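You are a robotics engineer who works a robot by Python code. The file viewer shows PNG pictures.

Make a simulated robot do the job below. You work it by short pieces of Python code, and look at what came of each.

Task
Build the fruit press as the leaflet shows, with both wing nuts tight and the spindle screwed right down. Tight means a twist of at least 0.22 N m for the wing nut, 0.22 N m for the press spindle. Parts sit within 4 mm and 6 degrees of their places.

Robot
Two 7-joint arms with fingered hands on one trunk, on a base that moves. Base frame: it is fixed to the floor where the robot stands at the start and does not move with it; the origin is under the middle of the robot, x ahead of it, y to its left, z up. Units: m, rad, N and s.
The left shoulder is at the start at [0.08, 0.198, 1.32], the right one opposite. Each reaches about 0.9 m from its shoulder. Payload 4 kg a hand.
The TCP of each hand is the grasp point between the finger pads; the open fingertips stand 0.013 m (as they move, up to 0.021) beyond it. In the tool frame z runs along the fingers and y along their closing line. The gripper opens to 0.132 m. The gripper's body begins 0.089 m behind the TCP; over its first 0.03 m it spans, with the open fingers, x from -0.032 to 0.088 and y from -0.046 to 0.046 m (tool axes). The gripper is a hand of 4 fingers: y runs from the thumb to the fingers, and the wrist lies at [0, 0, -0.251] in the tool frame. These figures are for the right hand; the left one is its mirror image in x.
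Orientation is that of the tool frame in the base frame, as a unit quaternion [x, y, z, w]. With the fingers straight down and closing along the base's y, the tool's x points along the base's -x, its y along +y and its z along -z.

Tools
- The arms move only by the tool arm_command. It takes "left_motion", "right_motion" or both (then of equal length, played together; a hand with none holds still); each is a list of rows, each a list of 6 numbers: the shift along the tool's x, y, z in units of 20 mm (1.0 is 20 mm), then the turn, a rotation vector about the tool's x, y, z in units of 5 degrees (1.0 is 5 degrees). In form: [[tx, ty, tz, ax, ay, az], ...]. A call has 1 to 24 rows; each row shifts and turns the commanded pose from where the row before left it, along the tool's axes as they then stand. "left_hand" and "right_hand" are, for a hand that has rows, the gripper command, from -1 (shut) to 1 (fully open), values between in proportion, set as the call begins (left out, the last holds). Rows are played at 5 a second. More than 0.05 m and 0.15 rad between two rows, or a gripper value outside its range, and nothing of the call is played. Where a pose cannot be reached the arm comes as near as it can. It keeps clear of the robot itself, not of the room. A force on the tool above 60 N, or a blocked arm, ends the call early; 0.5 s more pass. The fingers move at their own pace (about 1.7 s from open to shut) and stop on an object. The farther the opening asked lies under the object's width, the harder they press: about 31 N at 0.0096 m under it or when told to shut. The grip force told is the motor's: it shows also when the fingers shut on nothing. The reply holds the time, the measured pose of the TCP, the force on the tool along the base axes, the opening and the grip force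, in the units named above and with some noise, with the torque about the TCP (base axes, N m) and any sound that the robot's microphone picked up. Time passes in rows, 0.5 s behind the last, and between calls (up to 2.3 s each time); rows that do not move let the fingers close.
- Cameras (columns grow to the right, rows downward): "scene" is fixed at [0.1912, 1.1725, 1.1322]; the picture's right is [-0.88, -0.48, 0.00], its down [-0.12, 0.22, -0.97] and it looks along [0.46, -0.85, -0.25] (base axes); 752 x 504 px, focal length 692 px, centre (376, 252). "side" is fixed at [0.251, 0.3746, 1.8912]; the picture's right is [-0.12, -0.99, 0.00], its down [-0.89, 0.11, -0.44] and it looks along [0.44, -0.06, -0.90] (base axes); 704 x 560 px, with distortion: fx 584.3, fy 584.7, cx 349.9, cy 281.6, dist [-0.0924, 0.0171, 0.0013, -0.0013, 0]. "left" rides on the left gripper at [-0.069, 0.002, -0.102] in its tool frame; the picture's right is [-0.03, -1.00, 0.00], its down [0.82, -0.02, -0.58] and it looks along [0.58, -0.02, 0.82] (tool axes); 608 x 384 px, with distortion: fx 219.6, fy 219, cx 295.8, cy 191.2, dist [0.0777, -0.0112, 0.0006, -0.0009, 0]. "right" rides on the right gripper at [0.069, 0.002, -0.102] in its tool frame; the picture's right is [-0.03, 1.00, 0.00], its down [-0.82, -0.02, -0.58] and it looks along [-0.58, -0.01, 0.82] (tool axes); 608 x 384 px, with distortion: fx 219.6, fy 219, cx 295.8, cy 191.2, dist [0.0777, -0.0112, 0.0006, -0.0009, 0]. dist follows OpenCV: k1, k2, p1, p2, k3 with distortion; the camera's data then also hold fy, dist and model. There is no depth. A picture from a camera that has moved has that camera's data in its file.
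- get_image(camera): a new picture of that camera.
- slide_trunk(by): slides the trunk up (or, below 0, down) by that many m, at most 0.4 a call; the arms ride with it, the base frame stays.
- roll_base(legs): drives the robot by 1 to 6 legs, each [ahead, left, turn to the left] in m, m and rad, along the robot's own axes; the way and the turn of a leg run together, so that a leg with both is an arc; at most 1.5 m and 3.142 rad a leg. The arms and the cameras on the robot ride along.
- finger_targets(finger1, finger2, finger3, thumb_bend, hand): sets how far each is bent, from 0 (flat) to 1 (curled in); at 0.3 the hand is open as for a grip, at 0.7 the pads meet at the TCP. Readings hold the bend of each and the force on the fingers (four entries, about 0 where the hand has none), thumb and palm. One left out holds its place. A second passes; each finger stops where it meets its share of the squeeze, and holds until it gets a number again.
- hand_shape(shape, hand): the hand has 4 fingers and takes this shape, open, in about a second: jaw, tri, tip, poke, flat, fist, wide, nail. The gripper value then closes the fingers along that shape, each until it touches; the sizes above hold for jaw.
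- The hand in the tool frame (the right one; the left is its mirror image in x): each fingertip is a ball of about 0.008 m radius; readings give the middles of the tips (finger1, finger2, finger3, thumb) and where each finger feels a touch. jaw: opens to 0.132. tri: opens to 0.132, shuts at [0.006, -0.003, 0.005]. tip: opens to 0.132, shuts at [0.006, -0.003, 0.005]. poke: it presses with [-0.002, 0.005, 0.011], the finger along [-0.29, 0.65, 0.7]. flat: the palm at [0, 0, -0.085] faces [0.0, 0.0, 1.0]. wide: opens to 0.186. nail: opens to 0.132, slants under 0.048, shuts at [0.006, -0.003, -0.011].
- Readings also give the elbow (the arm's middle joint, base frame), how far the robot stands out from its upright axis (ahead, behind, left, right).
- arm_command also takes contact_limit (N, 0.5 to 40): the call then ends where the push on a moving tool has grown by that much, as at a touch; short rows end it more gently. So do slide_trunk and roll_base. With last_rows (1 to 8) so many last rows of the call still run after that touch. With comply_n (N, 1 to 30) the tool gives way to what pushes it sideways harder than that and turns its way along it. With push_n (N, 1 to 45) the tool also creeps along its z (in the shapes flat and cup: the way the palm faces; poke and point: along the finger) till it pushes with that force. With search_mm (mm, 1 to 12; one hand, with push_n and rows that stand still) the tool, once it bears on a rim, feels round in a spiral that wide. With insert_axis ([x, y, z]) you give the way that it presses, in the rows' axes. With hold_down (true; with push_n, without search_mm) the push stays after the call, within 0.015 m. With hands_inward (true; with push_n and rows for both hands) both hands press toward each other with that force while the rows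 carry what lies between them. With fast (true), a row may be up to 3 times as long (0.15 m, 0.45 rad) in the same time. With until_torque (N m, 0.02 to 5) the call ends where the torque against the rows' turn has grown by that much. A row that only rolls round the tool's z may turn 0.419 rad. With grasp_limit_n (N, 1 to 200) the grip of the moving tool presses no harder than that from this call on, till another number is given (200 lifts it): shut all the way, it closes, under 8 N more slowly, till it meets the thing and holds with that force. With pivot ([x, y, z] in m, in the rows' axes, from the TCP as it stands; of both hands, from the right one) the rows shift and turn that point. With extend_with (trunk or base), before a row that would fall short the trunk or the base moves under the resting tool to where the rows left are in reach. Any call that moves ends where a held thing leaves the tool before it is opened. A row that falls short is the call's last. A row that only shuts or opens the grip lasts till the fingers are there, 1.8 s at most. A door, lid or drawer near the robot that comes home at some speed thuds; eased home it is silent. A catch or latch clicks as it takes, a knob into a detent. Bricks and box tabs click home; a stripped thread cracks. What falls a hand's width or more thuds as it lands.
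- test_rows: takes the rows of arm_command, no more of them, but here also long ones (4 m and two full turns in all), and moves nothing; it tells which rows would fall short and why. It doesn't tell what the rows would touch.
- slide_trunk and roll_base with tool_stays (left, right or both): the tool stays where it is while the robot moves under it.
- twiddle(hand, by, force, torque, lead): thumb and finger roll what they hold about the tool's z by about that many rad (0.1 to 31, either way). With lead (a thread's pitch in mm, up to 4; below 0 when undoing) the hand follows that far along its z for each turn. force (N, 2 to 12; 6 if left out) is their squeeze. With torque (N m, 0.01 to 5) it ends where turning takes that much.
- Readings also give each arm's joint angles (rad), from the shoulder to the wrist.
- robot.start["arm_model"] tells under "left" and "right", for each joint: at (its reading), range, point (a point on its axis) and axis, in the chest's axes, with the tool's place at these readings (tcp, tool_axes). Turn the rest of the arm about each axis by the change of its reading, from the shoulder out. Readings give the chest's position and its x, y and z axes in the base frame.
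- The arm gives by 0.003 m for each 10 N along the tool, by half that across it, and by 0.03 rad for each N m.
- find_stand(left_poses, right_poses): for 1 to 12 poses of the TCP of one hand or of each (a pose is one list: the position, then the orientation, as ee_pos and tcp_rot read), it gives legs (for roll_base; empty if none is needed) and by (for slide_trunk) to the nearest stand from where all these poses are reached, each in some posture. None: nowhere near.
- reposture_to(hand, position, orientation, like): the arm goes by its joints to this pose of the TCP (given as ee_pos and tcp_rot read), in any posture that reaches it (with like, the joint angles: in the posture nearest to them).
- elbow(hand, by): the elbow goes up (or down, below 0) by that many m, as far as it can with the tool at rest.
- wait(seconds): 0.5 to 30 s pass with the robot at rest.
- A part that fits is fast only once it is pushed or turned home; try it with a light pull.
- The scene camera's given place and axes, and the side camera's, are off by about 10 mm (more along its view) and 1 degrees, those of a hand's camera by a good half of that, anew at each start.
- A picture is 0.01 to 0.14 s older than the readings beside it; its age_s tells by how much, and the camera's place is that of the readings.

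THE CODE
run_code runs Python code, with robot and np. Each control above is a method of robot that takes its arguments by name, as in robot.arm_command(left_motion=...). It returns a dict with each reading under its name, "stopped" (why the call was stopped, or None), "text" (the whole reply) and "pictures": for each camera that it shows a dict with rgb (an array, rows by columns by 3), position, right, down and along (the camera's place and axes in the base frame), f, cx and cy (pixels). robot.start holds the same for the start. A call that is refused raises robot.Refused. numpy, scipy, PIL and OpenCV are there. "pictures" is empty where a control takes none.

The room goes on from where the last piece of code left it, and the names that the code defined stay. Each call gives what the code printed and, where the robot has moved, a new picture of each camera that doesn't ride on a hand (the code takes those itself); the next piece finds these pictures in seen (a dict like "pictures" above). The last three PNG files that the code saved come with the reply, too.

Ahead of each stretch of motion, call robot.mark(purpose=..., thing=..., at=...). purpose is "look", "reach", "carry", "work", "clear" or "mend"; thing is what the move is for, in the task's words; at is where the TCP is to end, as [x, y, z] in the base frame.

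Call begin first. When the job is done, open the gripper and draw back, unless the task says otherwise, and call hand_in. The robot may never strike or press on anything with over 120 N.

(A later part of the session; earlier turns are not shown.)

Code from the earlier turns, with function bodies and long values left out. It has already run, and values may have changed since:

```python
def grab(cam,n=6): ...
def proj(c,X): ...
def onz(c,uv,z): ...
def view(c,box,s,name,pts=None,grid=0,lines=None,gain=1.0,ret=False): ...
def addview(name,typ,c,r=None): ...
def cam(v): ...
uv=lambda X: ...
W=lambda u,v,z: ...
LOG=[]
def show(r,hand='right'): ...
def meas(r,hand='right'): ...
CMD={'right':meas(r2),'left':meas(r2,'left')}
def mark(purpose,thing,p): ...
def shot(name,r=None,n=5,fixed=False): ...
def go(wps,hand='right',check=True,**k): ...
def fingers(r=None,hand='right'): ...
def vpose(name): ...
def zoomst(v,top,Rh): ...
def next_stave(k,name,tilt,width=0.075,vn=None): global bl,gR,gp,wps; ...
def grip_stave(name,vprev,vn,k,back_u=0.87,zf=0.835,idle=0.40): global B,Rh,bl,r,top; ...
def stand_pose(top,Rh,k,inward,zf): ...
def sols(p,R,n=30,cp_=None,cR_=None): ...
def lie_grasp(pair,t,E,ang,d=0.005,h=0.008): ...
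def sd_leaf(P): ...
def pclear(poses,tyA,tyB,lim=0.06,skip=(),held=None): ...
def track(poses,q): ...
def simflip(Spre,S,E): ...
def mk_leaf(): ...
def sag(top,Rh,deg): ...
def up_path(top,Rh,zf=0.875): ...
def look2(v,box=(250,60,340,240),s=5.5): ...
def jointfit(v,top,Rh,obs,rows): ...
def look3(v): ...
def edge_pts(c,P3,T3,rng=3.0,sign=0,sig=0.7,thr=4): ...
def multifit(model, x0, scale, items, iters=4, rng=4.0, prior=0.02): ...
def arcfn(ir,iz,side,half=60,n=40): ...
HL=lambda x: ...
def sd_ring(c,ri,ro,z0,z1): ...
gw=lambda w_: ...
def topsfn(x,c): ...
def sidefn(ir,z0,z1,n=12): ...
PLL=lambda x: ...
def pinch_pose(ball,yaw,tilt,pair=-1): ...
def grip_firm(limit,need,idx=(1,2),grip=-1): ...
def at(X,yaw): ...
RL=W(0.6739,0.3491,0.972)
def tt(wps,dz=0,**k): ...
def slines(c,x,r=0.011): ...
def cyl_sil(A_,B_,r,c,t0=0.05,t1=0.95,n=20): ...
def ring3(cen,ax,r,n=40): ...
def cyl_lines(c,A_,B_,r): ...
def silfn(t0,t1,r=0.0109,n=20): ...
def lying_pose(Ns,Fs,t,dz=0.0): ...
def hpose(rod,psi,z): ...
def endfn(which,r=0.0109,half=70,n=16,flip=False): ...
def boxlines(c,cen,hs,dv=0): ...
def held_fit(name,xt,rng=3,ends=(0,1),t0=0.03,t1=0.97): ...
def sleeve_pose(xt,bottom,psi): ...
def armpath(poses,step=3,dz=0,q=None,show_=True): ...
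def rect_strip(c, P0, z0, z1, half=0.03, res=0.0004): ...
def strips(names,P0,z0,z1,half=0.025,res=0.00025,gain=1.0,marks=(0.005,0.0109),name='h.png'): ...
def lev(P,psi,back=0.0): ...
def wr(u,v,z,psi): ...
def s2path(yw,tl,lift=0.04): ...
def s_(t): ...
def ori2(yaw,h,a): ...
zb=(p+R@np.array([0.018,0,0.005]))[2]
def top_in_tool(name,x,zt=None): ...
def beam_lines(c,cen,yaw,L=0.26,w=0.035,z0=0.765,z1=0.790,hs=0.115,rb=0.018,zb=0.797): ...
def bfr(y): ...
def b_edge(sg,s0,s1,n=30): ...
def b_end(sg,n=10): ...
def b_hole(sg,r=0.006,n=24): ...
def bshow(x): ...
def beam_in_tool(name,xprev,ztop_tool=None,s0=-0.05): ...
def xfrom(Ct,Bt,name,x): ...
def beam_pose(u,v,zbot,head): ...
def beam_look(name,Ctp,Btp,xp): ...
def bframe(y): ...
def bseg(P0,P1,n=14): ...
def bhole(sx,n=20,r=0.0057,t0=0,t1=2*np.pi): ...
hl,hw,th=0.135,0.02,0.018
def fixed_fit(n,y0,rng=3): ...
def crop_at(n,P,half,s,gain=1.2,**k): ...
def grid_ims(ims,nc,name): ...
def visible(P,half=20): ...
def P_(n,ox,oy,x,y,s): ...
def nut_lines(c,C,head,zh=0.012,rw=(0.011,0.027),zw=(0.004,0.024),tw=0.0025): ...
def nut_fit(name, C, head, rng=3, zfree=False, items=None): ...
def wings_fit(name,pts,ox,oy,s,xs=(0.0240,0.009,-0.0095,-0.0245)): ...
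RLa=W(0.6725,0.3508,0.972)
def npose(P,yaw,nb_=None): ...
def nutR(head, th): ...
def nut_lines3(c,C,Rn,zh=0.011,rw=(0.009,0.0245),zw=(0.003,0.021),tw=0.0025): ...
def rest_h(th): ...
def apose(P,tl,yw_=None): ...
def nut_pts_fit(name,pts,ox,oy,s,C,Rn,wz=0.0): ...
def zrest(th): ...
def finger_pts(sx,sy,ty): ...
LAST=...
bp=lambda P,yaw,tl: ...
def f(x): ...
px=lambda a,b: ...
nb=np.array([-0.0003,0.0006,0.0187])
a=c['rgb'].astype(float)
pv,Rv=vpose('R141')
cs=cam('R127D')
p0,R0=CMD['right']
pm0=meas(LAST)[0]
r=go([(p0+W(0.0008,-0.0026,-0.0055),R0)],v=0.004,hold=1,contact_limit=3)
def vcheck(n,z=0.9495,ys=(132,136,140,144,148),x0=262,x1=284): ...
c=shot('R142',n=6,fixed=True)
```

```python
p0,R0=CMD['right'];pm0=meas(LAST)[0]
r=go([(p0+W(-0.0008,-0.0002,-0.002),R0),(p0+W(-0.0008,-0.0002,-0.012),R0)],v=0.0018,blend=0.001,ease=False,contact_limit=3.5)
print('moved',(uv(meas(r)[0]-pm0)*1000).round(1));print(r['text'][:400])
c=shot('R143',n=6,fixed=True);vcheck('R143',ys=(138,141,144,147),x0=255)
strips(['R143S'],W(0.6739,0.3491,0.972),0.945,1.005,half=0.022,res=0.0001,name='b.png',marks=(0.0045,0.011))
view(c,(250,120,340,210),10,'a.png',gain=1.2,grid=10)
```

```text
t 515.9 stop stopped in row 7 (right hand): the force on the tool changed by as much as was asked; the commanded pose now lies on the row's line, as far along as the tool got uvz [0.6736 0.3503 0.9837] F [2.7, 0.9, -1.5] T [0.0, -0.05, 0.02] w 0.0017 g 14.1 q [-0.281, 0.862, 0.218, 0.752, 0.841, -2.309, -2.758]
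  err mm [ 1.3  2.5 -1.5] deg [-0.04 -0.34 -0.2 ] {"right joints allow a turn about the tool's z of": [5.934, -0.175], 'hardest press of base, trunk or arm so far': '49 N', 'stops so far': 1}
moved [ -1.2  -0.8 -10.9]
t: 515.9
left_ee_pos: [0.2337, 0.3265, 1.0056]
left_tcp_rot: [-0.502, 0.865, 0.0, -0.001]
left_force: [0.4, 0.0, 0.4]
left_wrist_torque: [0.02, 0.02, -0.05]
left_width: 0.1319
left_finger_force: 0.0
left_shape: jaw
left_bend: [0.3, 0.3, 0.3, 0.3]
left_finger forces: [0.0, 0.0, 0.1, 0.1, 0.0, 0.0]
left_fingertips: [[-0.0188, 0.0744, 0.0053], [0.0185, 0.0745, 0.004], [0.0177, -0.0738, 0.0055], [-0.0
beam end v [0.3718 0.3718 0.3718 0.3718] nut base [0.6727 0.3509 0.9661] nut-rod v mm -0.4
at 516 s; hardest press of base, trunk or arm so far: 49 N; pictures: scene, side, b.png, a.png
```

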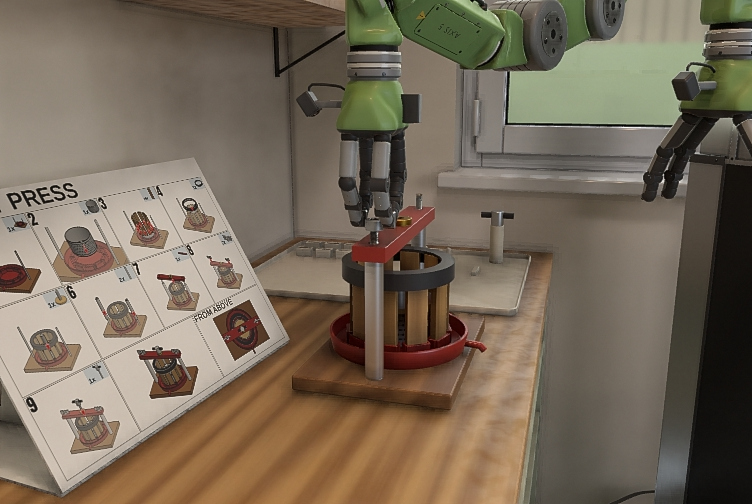

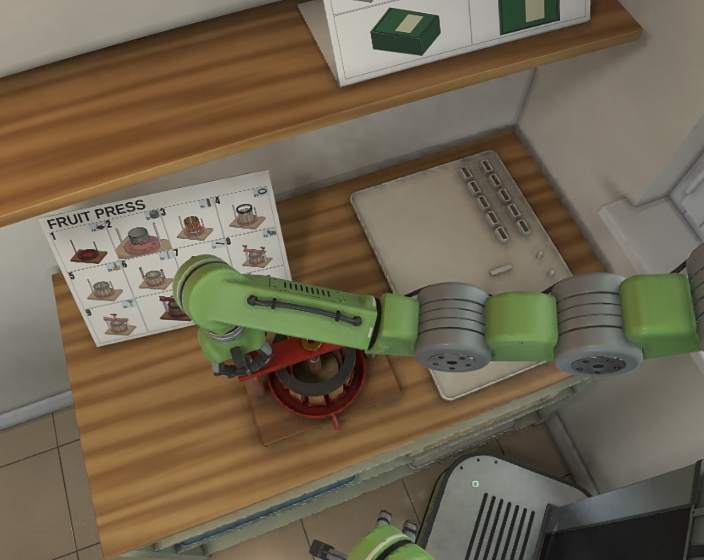

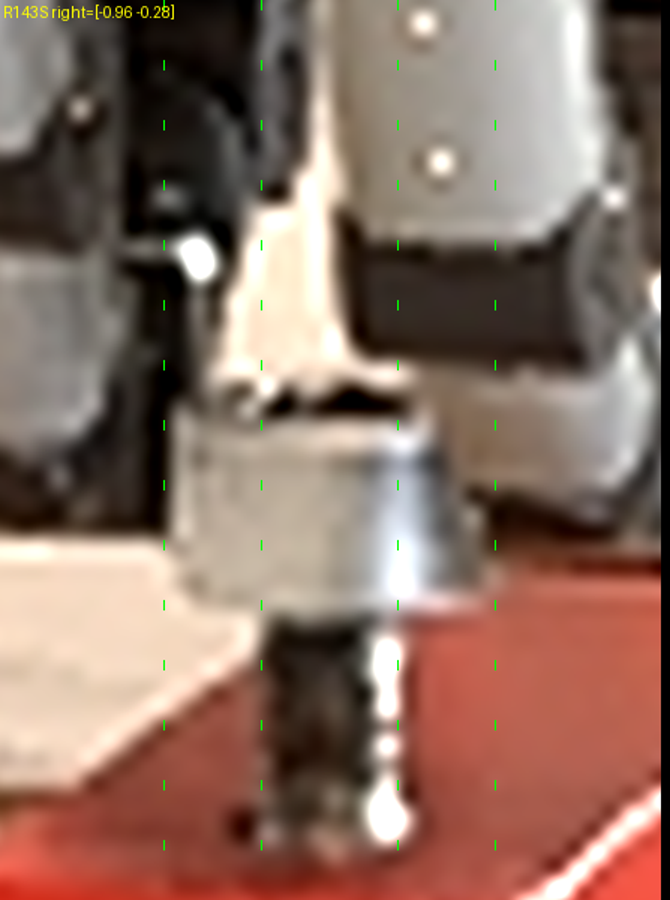

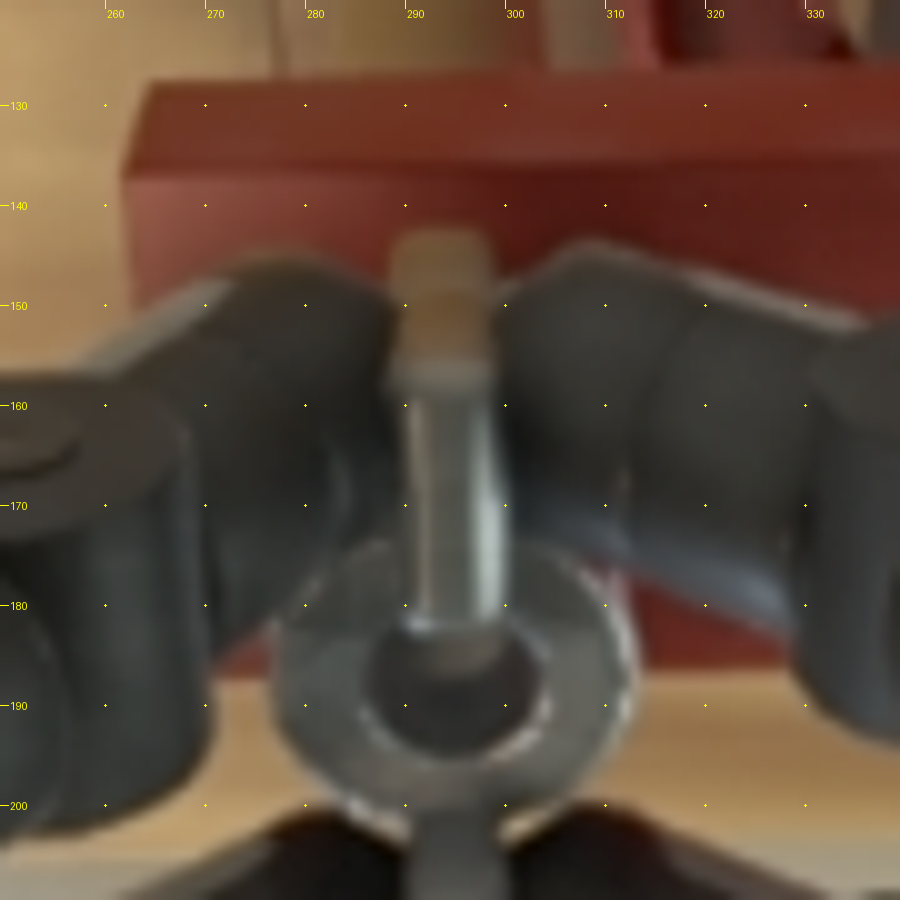

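```python
def yawof(R):
    d=uv(-R[:,0]);return np.degrees(np.arctan2(d[1],d[0]))
def turn(deg,step=20,dz=0.0,quiet=False,**k):
    global LAST
    n=int(np.ceil(abs(deg)/step));w_=np.ones(n)
    if n>=4: w_=np.r_[0.5,np.ones(n-1),0.5]
    w_=w_/w_.sum()
    rows=[[0,0,float(dz*x/0.02),0,0,float(deg*x/5)] for x in w_]+[[0]*6]*k.pop('hold',0)
    pm0,Rm0=meas(LAST);q0=LAST['right_joint angles'][6]
    r=robot.arm_command(right_motion=rows,**k);LAST=r;LOG.append(r);pm,Rm=meas(r)
    if not quiet:
        show(r);print('  moved',(uv(pm-pm0)*1000).round(1),'yaw',round(yawof(Rm),1),'dq7',round(np.degrees(r['right_joint angles'][6]-q0),1),'range',r["right joints allow a turn about the tool's z of"],'mean',r.get('right_mean force'),'ff',r['right_finger forces'],r.get('sound') or '')
    return r
mark('work','wing nut',W(0.6735,0.3505,0.968))
r=turn(180,step=18,push_n=3,until_torque=0.2,hold=2)
print({k:v for k,v in r.items() if not k.startswith(('left','right_','text','pictures'))})
c=shot('R144',n=5,fixed=True)
strips(['R143S','R144S'],W(0.6739,0.3491,0.972),0.945,1.005,half=0.022,res=0.00012,name='b.png',marks=(0.0045,0.011))
```

```text
t 518.9 stop None uvz [0.6718 0.3482 0.9739] F [-0.3, -1.3, 3.0] T [-0.02, 0.12, 0.03] w 0.0017 g 14.4 q [-0.279, 0.785, 0.6, 0.272, 0.677, -2.033, 0.222]
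  moved [-1.8 -2.  -9.8] yaw -0.4 dq7 170.7 range [2.793, -3.316] mean [0.61, -0.38, 2.76] ff [13.5, 12.7, 12.4, 0.0, 15.0, 0.0] 
{'stopped': None, 't': 518.9, "right joints allow a turn about the tool's z of": [2.793, -3.316], 'trunk travel left (down, up)': [-0.76, 0.08], 'robot x, y, heading': [0.2229, -0.0629, 1.053], 'stands out': [0.717, 0.275, 0.275, 0.281], 'chest position': [0.2236, -0.0609, 1.351], 'chest axes': [[0.4966, 0.868, -0.0017], [-0.868, 0.4966, -0.0004], [0.0005, 0.0017, 1.0]], 'hardest press of base, trunk or arm so far': '49 N', 'stops so far': 1}
at 519 s; hardest press of base, trunk or arm so far: 49 N; pictures: scene, side, b.png
```

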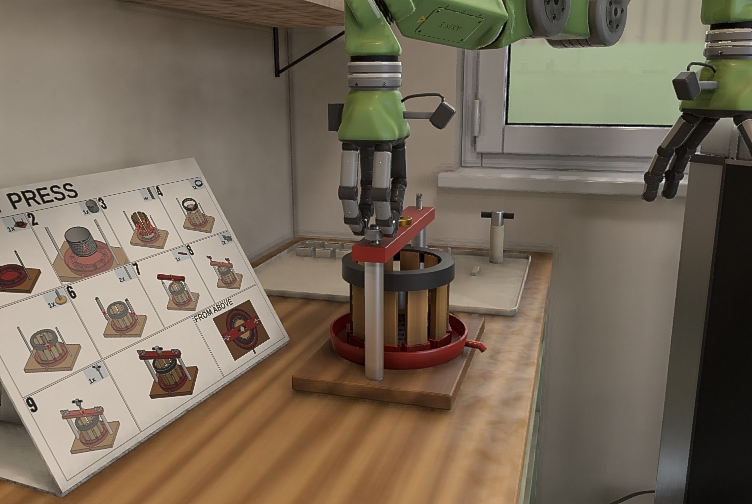

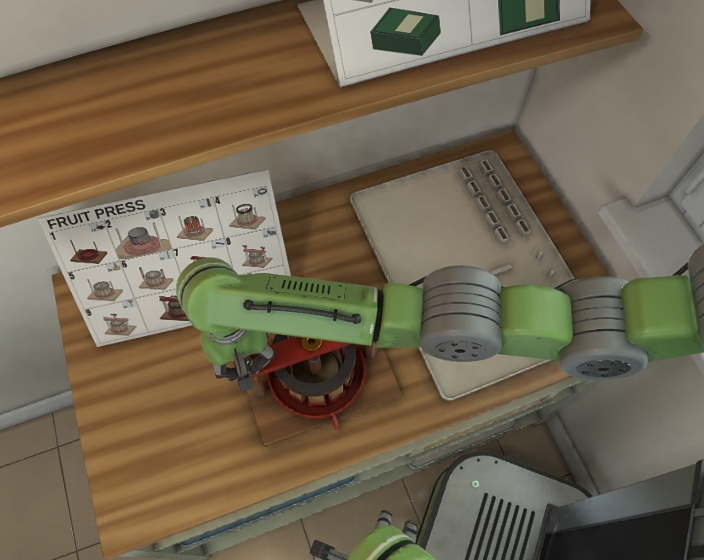

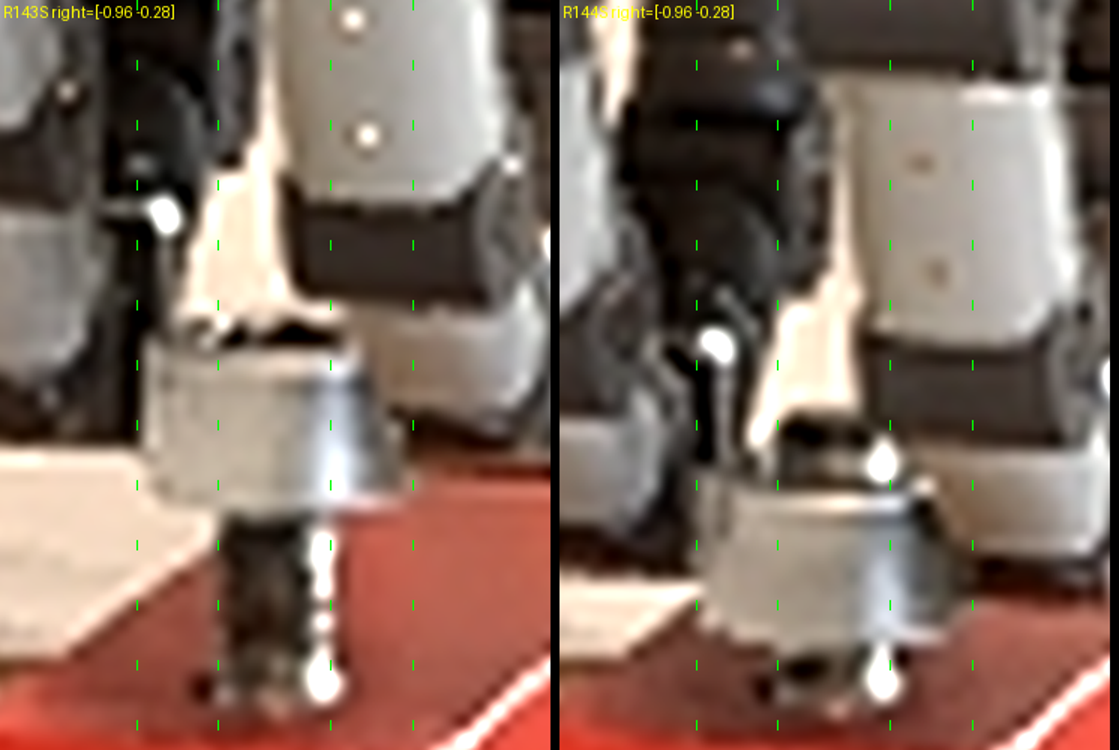

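```python
r=turn(150,step=18,push_n=3,until_torque=0.2,hold=2)
c=shot('R145',n=5,fixed=True)
strips(['R144S','R145S'],W(0.6739,0.3491,0.972),0.945,1.005,half=0.022,res=0.00012,name='b.png',marks=(0.0045,0.011))
```

```text
t 521.4 stop None uvz [0.6726 0.3507 0.9739] F [1.4, 4.2, 1.1] T [0.07, -0.01, 0.06] w 0.0017 g 13.9 q [-0.281, 0.824, 0.714, 0.017, 0.593, -1.878, 2.759]
  moved [0.8 2.5 0. ] yaw -150.4 dq7 145.4 range [0.175, -5.934] mean [1.94, 2.84, 2.4] ff [13.0, 12.5, 12.6, 0.0, 14.6, 0.0]
at 521 s; hardest press of base, trunk or arm so far: 49 N; pictures: scene, side, b.png
```

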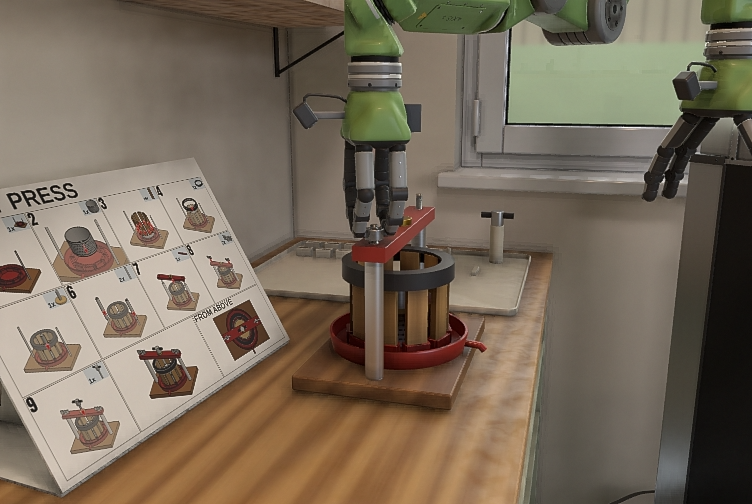

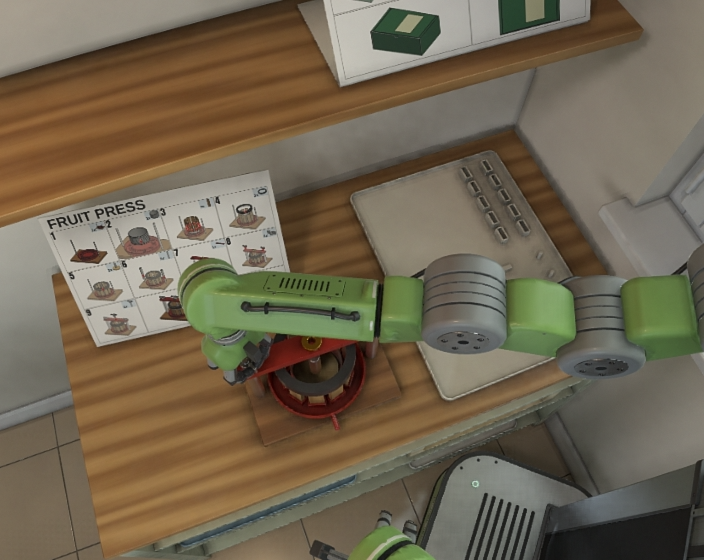

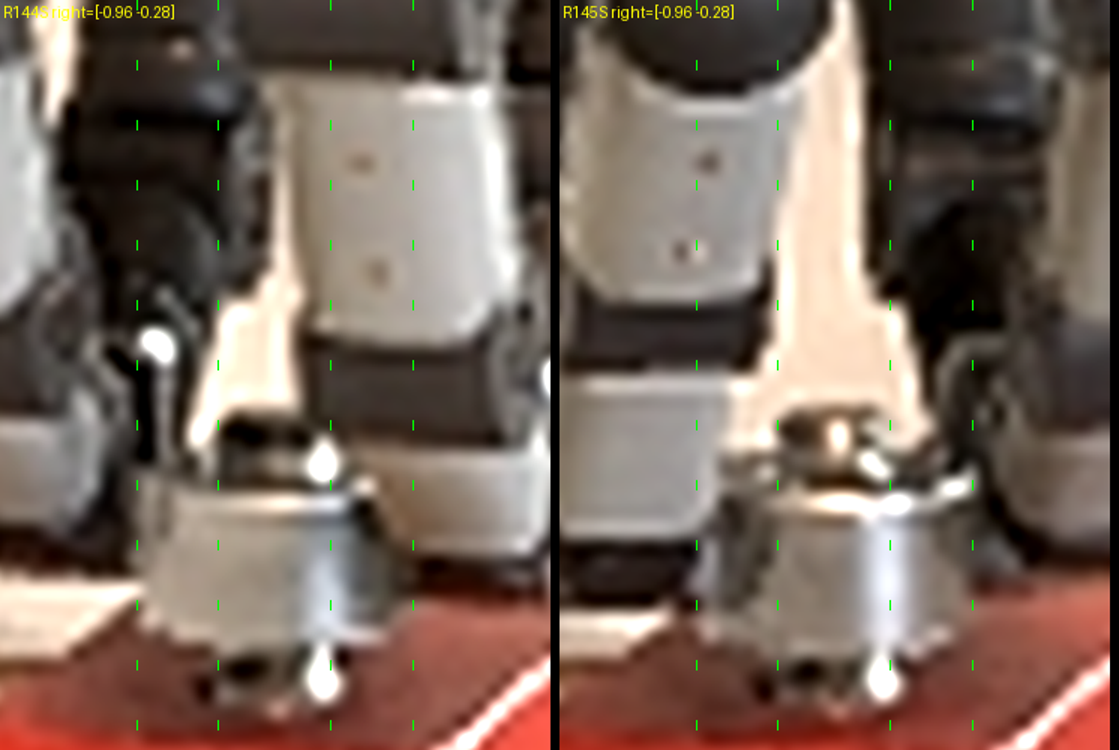

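```python
import matplotlib
matplotlib.use('Agg')
import matplotlib.pyplot as plt
def prof(n,P0,z0=0.945,z1=0.98,xr=(-0.003,0.001)):
    a,xs,zs,s=rect_strip(cam(n),P0,z0,z1,0.012,0.0001);m=(xs>=xr[0])&(xs<=xr[1]);return zs,a[:,m].mean((1,2))
addview('R145bS','scene',grab('scene',12)[0],LAST)
plt.figure(figsize=(12,6))
for n in ('R143S','R144S','R145S','R145bS'):
    zs,pf=prof(n,W(0.6739,0.3491,0.972));plt.plot(zs,pf,label=n)
plt.legend();plt.grid();plt.savefig('a.png');plt.close()
fingers()
view(cam('R145'),(230,120,370,250),8,'b.png',gain=1.3)
```

```text
Traceback (most recent call last):
  File "code280", line 1, in <module>
    import matplotlib
ModuleNotFoundError: No module named 'matplotlib'
at 521 s; hardest press of base, trunk or arm so far: 49 N; pictures: none, as the robot has not moved
```

```python
def prof(n,P0,z0=0.945,z1=0.98,xr=(-0.003,0.001)):
    a,xs,zs,s=rect_strip(cam(n),P0,z0,z1,0.012,0.0001);m=(xs>=xr[0])&(xs<=xr[1]);return zs,a[:,m].mean((1,2))
def hubedge(n,P0,z0=0.946,z1=0.962,xr=(-0.003,0.001)):
    zs,pf=prof(n,P0,z0,z1,xr);g=-np.gradient(pf);i=g.argmax();w_=np.clip(g[max(i-10,0):i+11],0,None)**2
    return float((zs[max(i-10,0):i+11]*w_).sum()/w_.sum())
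addview('R145bS','scene',grab('scene',12)[0],LAST)
PL=W(0.6739,0.3491,0.972)
for n in ('R143S','R144S','R145S','R145bS'):
    zs,pf=prof(n,PL);print(n,round(hubedge(n,PL,z1=0.966),5),pf[::10].round().astype(int))
fingers()
view(cam('R145'),(230,120,370,250),8,'b.png',gain=1.3)
```

```text
R143S 0.96369 [108  68  26  70 108  98  85  91  93  94  93  94  94  91  92  97  72  34  22  31  35  38  40  37  31  27  29  42  50  43  51  63  57  46  48  61]
R144S 0.9641 [127 122 122 123 123 124 130 120  66  28  19  40  58  42  45 112  90  75  83  80  75  73  75  77  78  81  81  58  30  30  44  57  55  37  37  51]
R145S 0.96413 [124 123 122 122 122 122 128 115  66  78  86  80  65  38  57 145  95  65  77  75  70  69  72  72  74  74  78  80  41  30  44  58  56  41  43  62]
R145bS 0.96413 [125 123 122 122 122 122 128 116  66  78  86  80  65  38  57 145  95  64  77  74  70  69  72  72  73  74  79  80  41  30  43  57  57  41  43  61]
  bend [0.7, 0.7, 0.71, 0.7] forces [13.0, 12.5, 12.6, 0.0, 14.6, 0.0] tips [[0.0171, 0.0083, 0.0051], [-0.0178, 0.0089, 0.0046], [-0.0177, -0.0084, 0.0042], [0.0184, -0.0073, 0.0056]] touch [[0.0179, 0.0035, 0.0048], [-0.0182, 0.0036, 0.0038], [-0.0183, -0.0024, 0.0038], [0.0191, -0.0018, 0.0051]]
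at 521 s; hardest press of base, trunk or arm so far: 49 N; pictures: b.png
```

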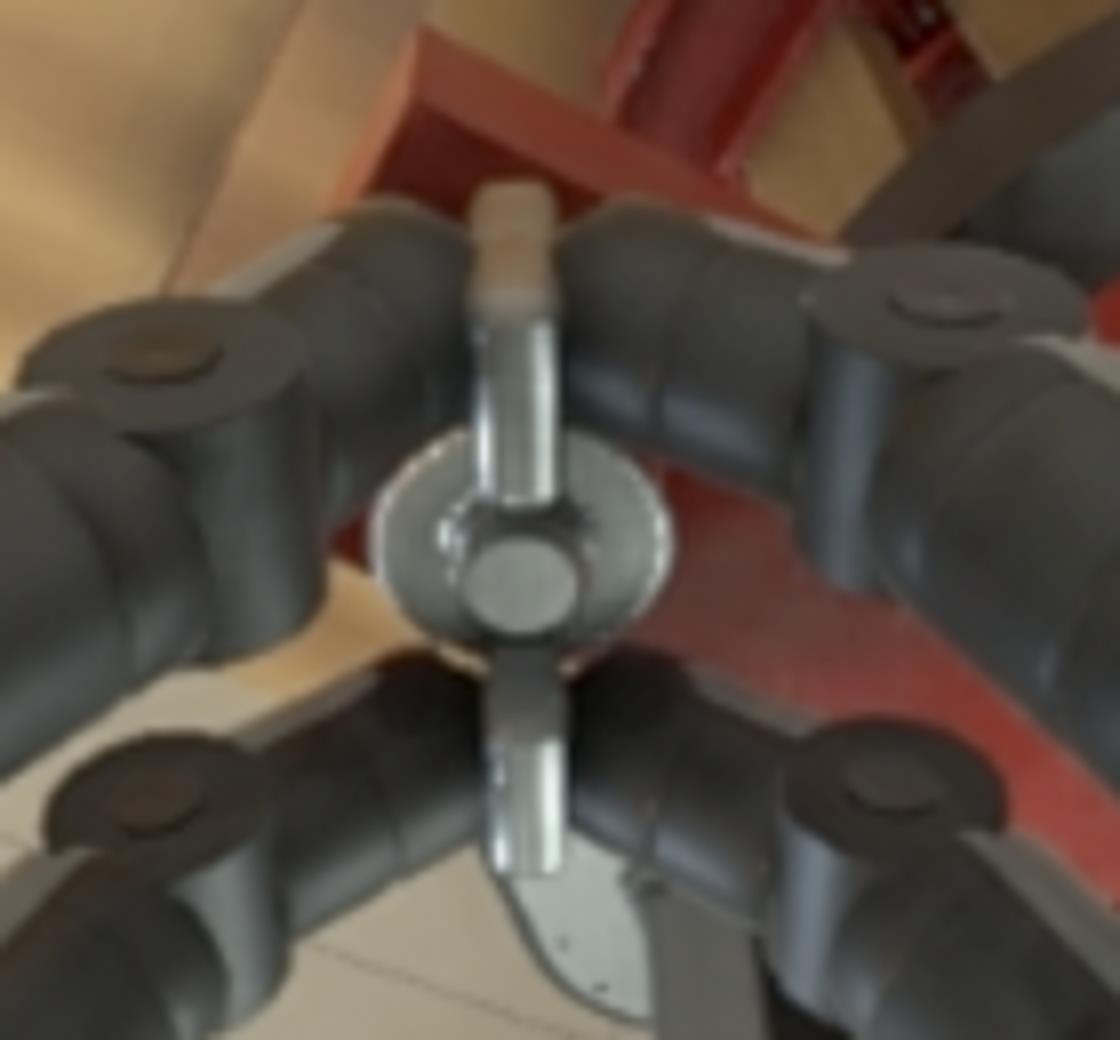

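```python
grid_ims([view(cam(n),(270,165,320,215),14,None,gain=1.3,grid=5,ret=True) for n in ('R144','R145')],2,'a.png')
for n in ('R143','R144','R145'): print(n,uv(vpose(n)[0]))
grid_ims([view(cam(n),(358,215,392,250),20,None,gain=1.3,ret=True) for n in ('R144S','R145bS')],2,'b.png')
```

```text
R143 [0.6729 0.3515 0.9848]
R144 [0.6717 0.3483 0.9746]
R145 [0.6716 0.3518 0.9745]
at 521 s; hardest press of base, trunk or arm so far: 49 N; pictures: a.png, b.png
```

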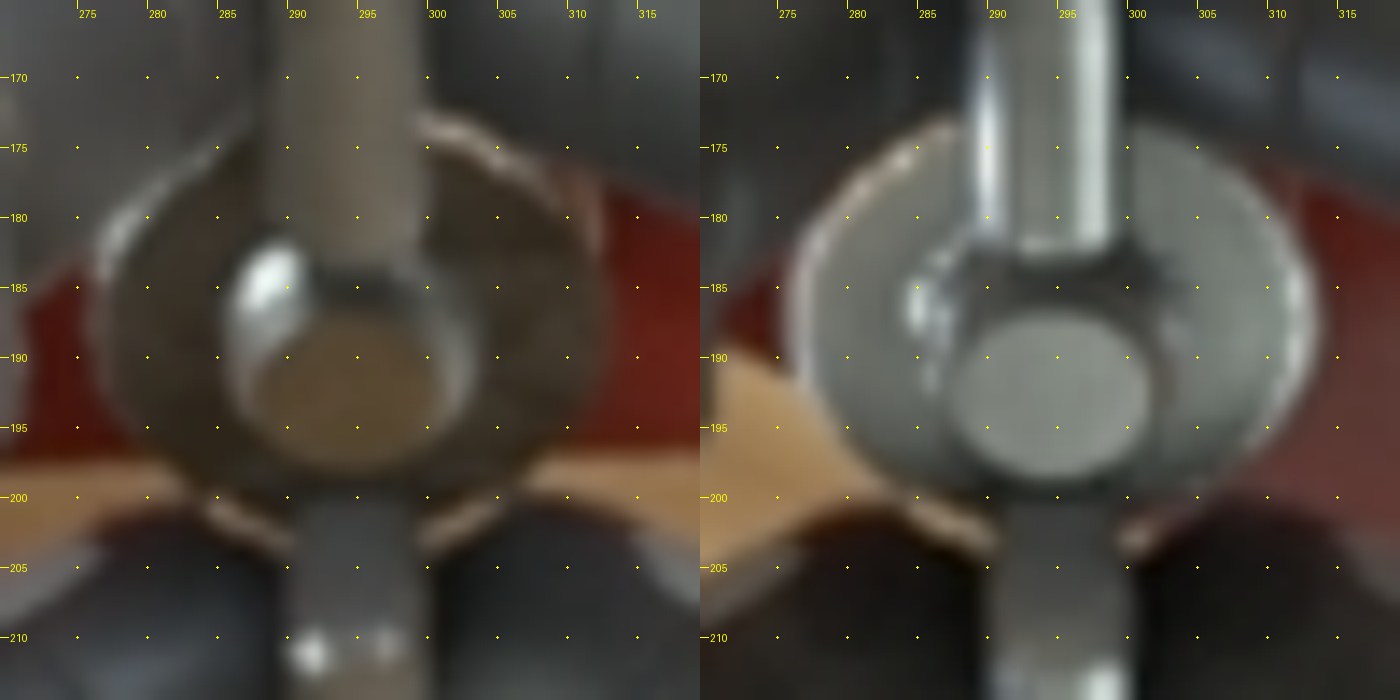

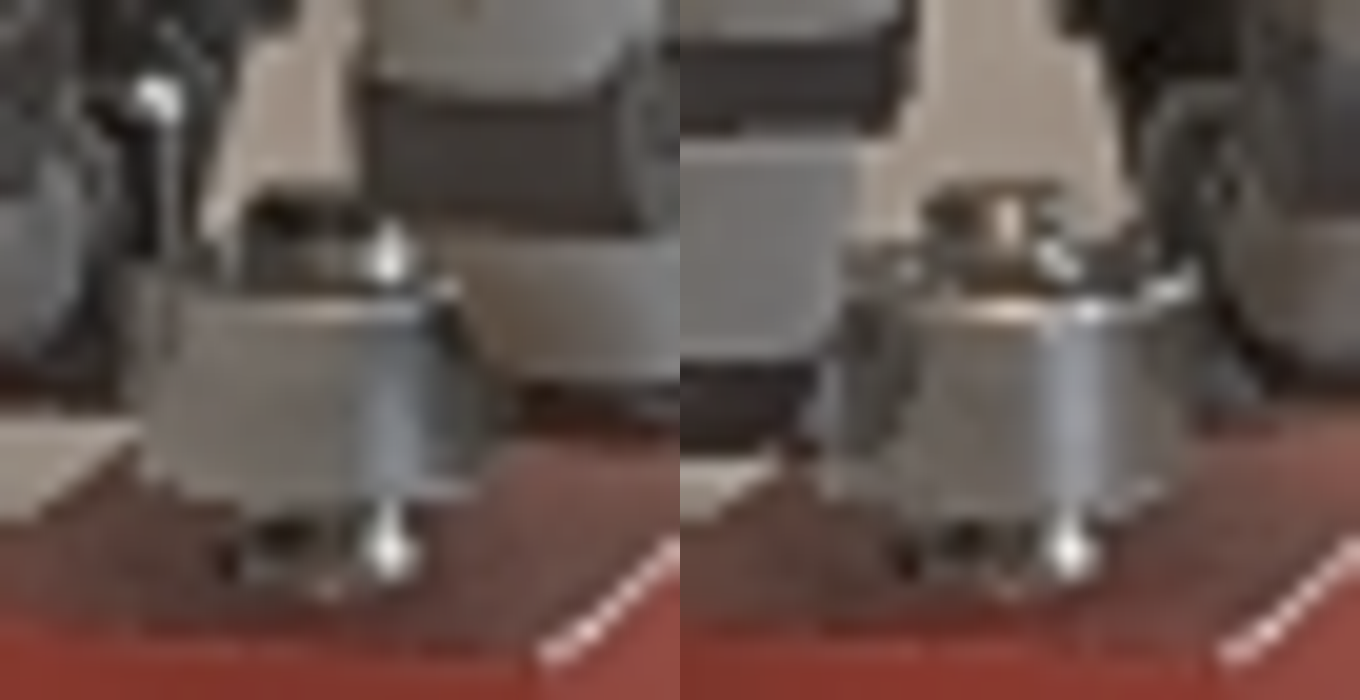

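```python
print([j['range'] for j in robot.start['arm_model']['right']['joints']] if 'joints' in robot.start['arm_model']['right'] else robot.start['arm_model']['right'].keys())
def rollrows(deg,step=23,dz=0.0,shift=None):
    n=int(np.ceil(abs(deg)/step));w_=np.ones(n)
    if n>=4: w_=np.r_[0.5,np.ones(n-1),0.5]
    w_=w_/w_.sum()
    return [[0,0,float(dz*x/0.02),0,0,float(deg*x/5)] for x in w_]
def act(rows,label='',**k):
    global LAST
    pm0,Rm0=meas(LAST);t0=LAST['t']
    r=robot.arm_command(right_motion=rows,**k);LAST=r;LOG.append(r);pm,Rm=meas(r)
    ex={k_:v for k_,v in r.items() if 'sound' in k_ or 'hear' in k_}
    print(label,'t',r['t'],'dt',round(r['t']-t0,1),'uvz',uv(pm).round(4),'yaw',round(yawof(Rm),1),'F',r['right_force'],'Tz',r['right_wrist_torque'][2],'w',r['right_width'],'ff',[r['right_finger forces'][i] for i in (0,1,2,4)],'q',np.round(r['right_joint angles'],2),r['stopped'] or '',ex or '')
    return r
Z6=[[0.0]*6]
r=act(Z6*3+rollrows(-180),'back',right_hand=gw(0.052))
c=shot('R146',n=4)
view(c,(230,120,370,250),7,'a.png',gain=1.3)
```

```text
dict_keys(['at', 'range', 'point', 'axis', 'slides', 'tcp', 'tool_axes'])
back t 526.4 dt 5.0 uvz [0.6735 0.3494 0.9721] yaw 30.0 F [-0.2, 0.1, 0.0] Tz 0.01 w 0.052 ff [0.0, 0.1, 0.1, 0.0] q [-0.28  0.78  0.49  0.44  0.72 -2.11 -0.26]
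at 526 s; hardest press of base, trunk or arm so far: 49 N; pictures: scene, side, a.png
```

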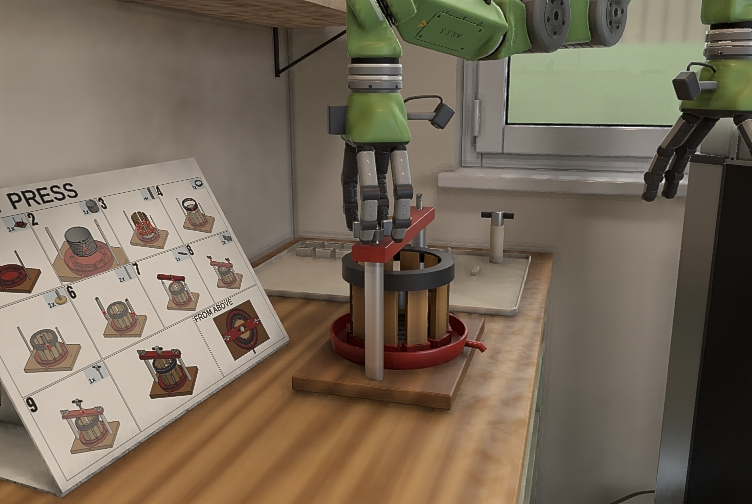

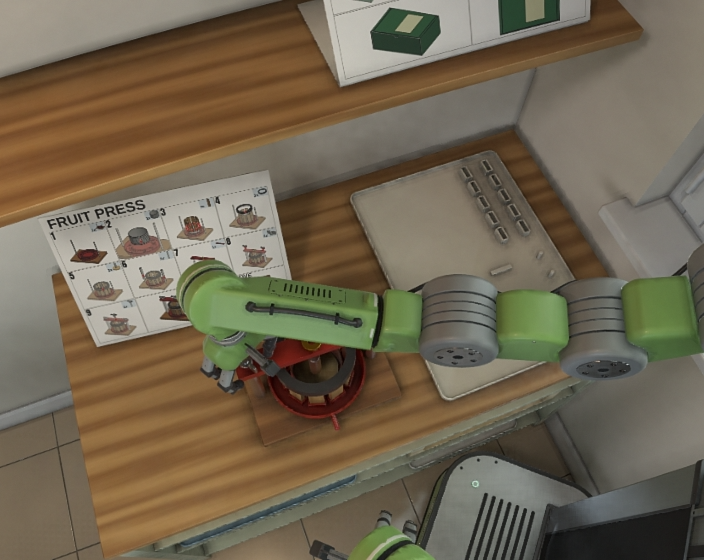

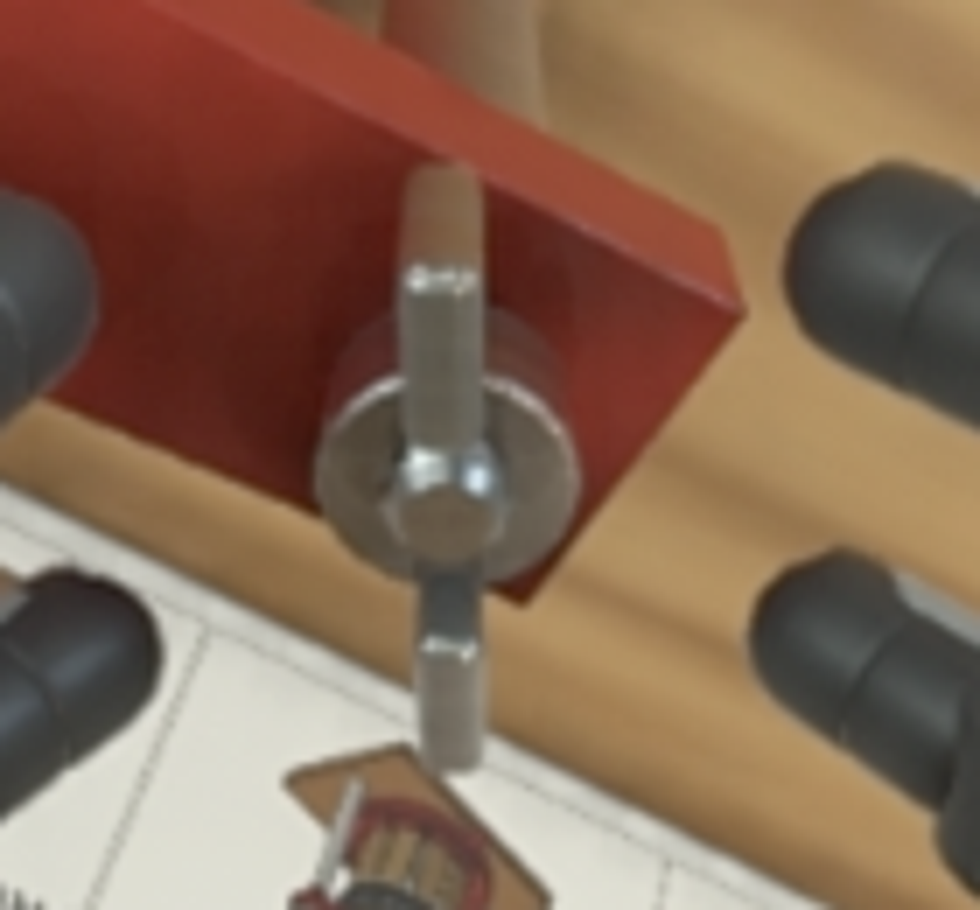

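```python
r=act(Z6+rollrows(180,step=21),'fwd',right_hand=-1,push_n=2.5,until_torque=0.2)
c=shot('R147',n=4,fixed=True)
zs,pf=prof('R147S',PL);print(pf[::10].round().astype(int))
grid_ims([view(cam(n),(270,165,320,215),14,None,gain=1.3,grid=5,ret=True) for n in ('R145','R147')],2,'a.png')
grid_ims([view(cam(n),(358,215,392,250),20,None,gain=1.3,ret=True) for n in ('R145bS','R147S')],2,'b.png')
```

```text
fwd t 530.5 dt 4.1 uvz [0.6728 0.3498 0.9709] yaw -150.1 F [0.7, 3.4, 1.9] Tz 0.08 w 0.0003 ff [12.4, 14.3, 14.5, 14.2] q [-0.28  0.83  0.7   0.02  0.59 -1.87  2.75]  
[126 125 124 123 123 121 126 113  65  81  89  81  62  45  38  38 141 106  49  67  62  62  63  65  67  68  71  72  48  26  39  61  56  40  41  60]
at 531 s; hardest press of base, trunk or arm so far: 49 N; pictures: scene, side, a.png, b.png
```

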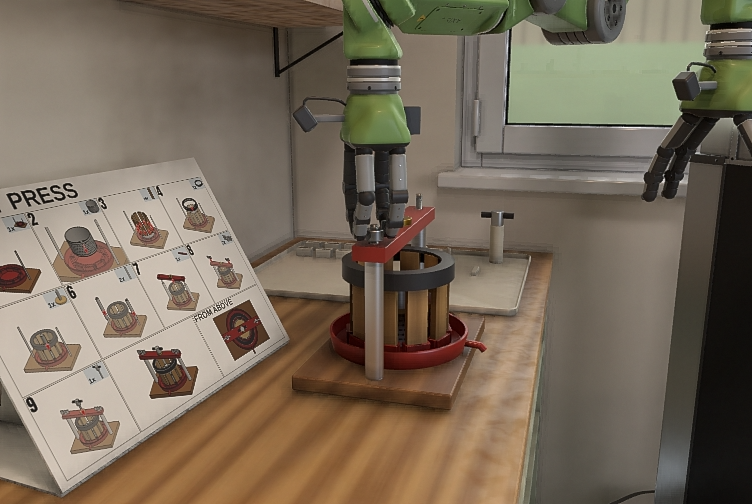

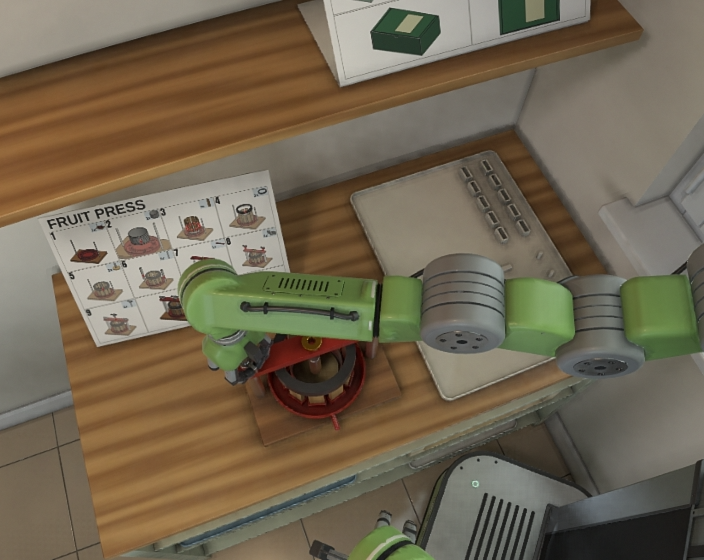

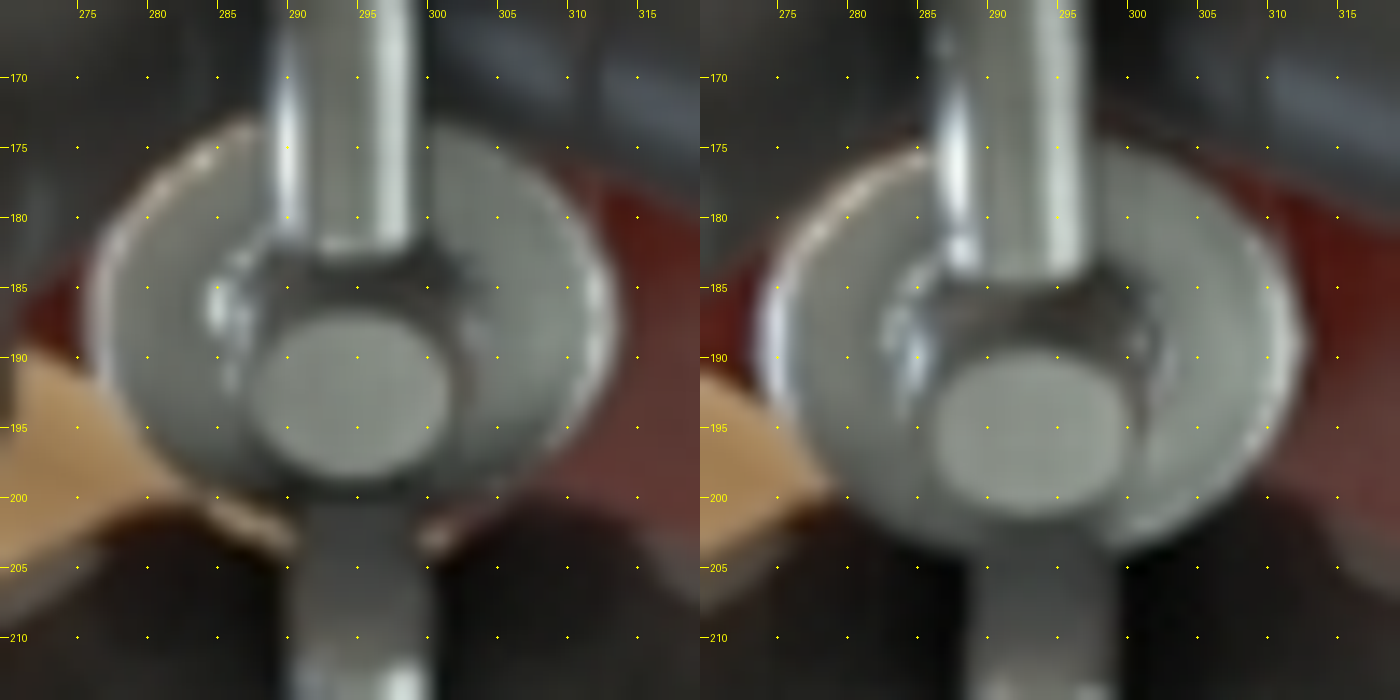

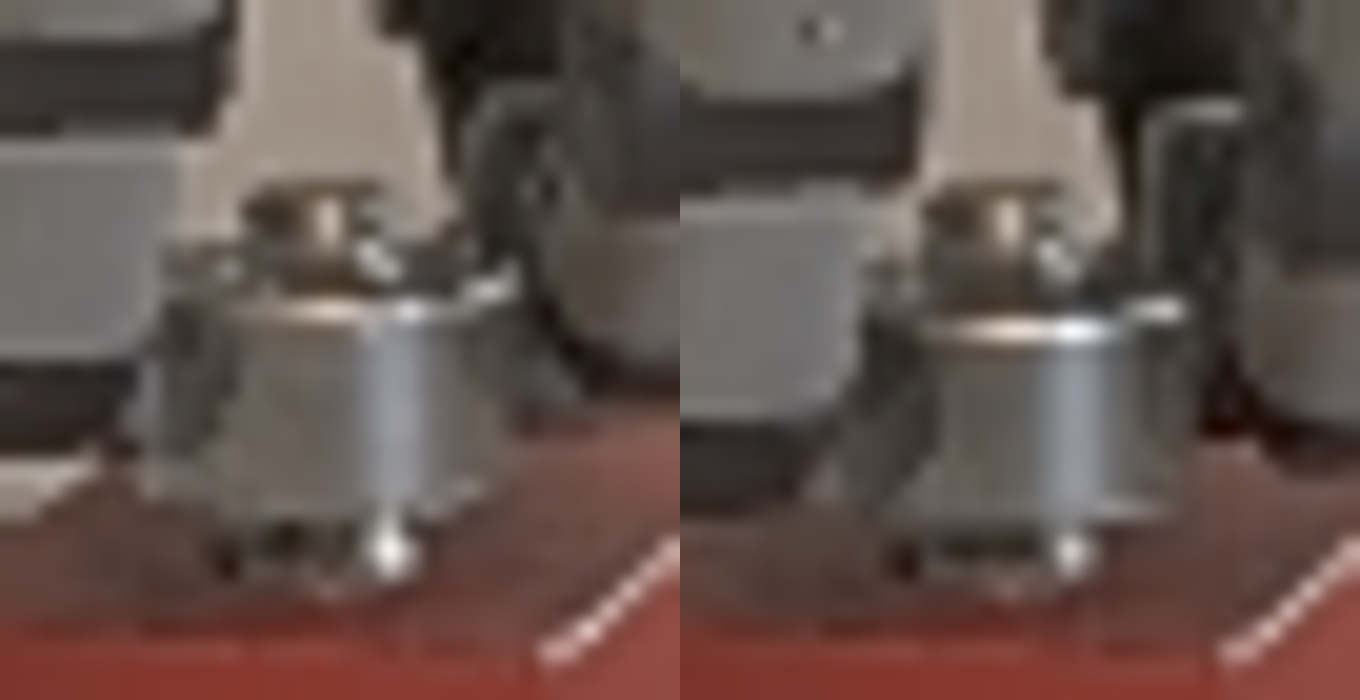

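```python
def nutz(n,P):
    zs,pf=prof(n,P);return pf[::10].round().astype(int)
def back(dz=0.0,deg=180,w=0.052):
    return act(Z6+rollrows(-deg,dz=dz),'back',right_hand=gw(w))
def fwd(dz=0.00075,deg=180,step=21,tq=0.15,lim=11,**k):
    return act(Z6+rollrows(deg,step=step,dz=dz),'fwd ',right_hand=-1,until_torque=tq,grasp_limit_n=lim,**k)
ztar=0.9730
for i in range(3):
    r=back(dz=-0.003 if i==0 else float(np.clip(zb-0.00075-ztar,-0.001,0.001))*0.5)
    zb=meas(r)[0][2]
    r=fwd()
    ztar-=0.00075
    addview('T','scene',grab('scene',4)[0],r);print(nutz('T',PL)[12:])
    if r['stopped']: break
c=shot('R148',n=4,fixed=True)
grid_ims([view(cam(n),(358,215,392,250),20,None,gain=1.3,ret=True) for n in ('R147S','R148S')],2,'b.png')
```

```text
back t 534.4 dt 3.9 uvz [0.6736 0.3497 0.9725] yaw 30.0 F [0.2, 0.1, 0.2] Tz -0.03 w 0.0503 ff [0.0, 0.1, 0.0, 0.0] q [-0.28  0.78  0.49  0.44  0.72 -2.12 -0.27]  
fwd  t 538.4 dt 4.0 uvz [0.6734 0.3505 0.9712] yaw -150.4 F [-0.6, 1.6, 0.5] Tz 0.07 w 0.0002 ff [10.3, 9.9, 9.5, 12.7] q [-0.28  0.81  0.68  0.11  0.63 -1.94  2.79]  
[ 68  51  42  54  75 111  98  63  68  68  66  67  69  71  71  74  78  36  33  60  55  35  35  58]
back t 542.0 dt 3.6 uvz [0.6729 0.3501 0.9716] yaw 30.0 F [0.2, -0.6, 1.1] Tz -0.02 w 0.0515 ff [0.0, 0.0, 0.0, 0.0] q [-0.28  0.8   0.42  0.52  0.76 -2.18 -0.23]  
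fwd  t 546.3 dt 4.3 uvz [0.6732 0.3499 0.9706] yaw -150.5 F [-0.8, 1.6, 0.8] Tz 0.01 w 0.0044 ff [7.7, 10.0, 10.0, 9.5] q [-0.28  0.78  0.63  0.24  0.67 -2.02  2.83]  
[ 68  52  44  47  47 140 135  53  67  67  65  65  68  68  68  72  64  63  60  58  54  37  38  58]
back t 550.0 dt 3.7 uvz [0.6743 0.3493 0.9711] yaw 30.1 F [-0.8, 0.8, -0.2] Tz -0.05 w 0.0525 ff [0.1, 0.1, 0.0, 0.0] q [-0.28  0.82  0.35  0.61  0.79 -2.23 -0.2 ]  
fwd  t 554.7 dt 4.7 uvz [0.674  0.3499 0.9701] yaw -150.4 F [2.5, 5.0, 0.2] Tz 0.04 w 0.004 ff [8.5, 8.8, 8.7, 10.3] q [-0.28  0.79  0.64  0.22  0.66 -2.02  2.83]  
[ 69  50  43  46  66  46  97 130  51  58  61  60  61  62  64  66  64  54  55  61  53  38  40  60]
at 555 s; hardest press of base, trunk or arm so far: 49 N; pictures: scene, side, b.png
```

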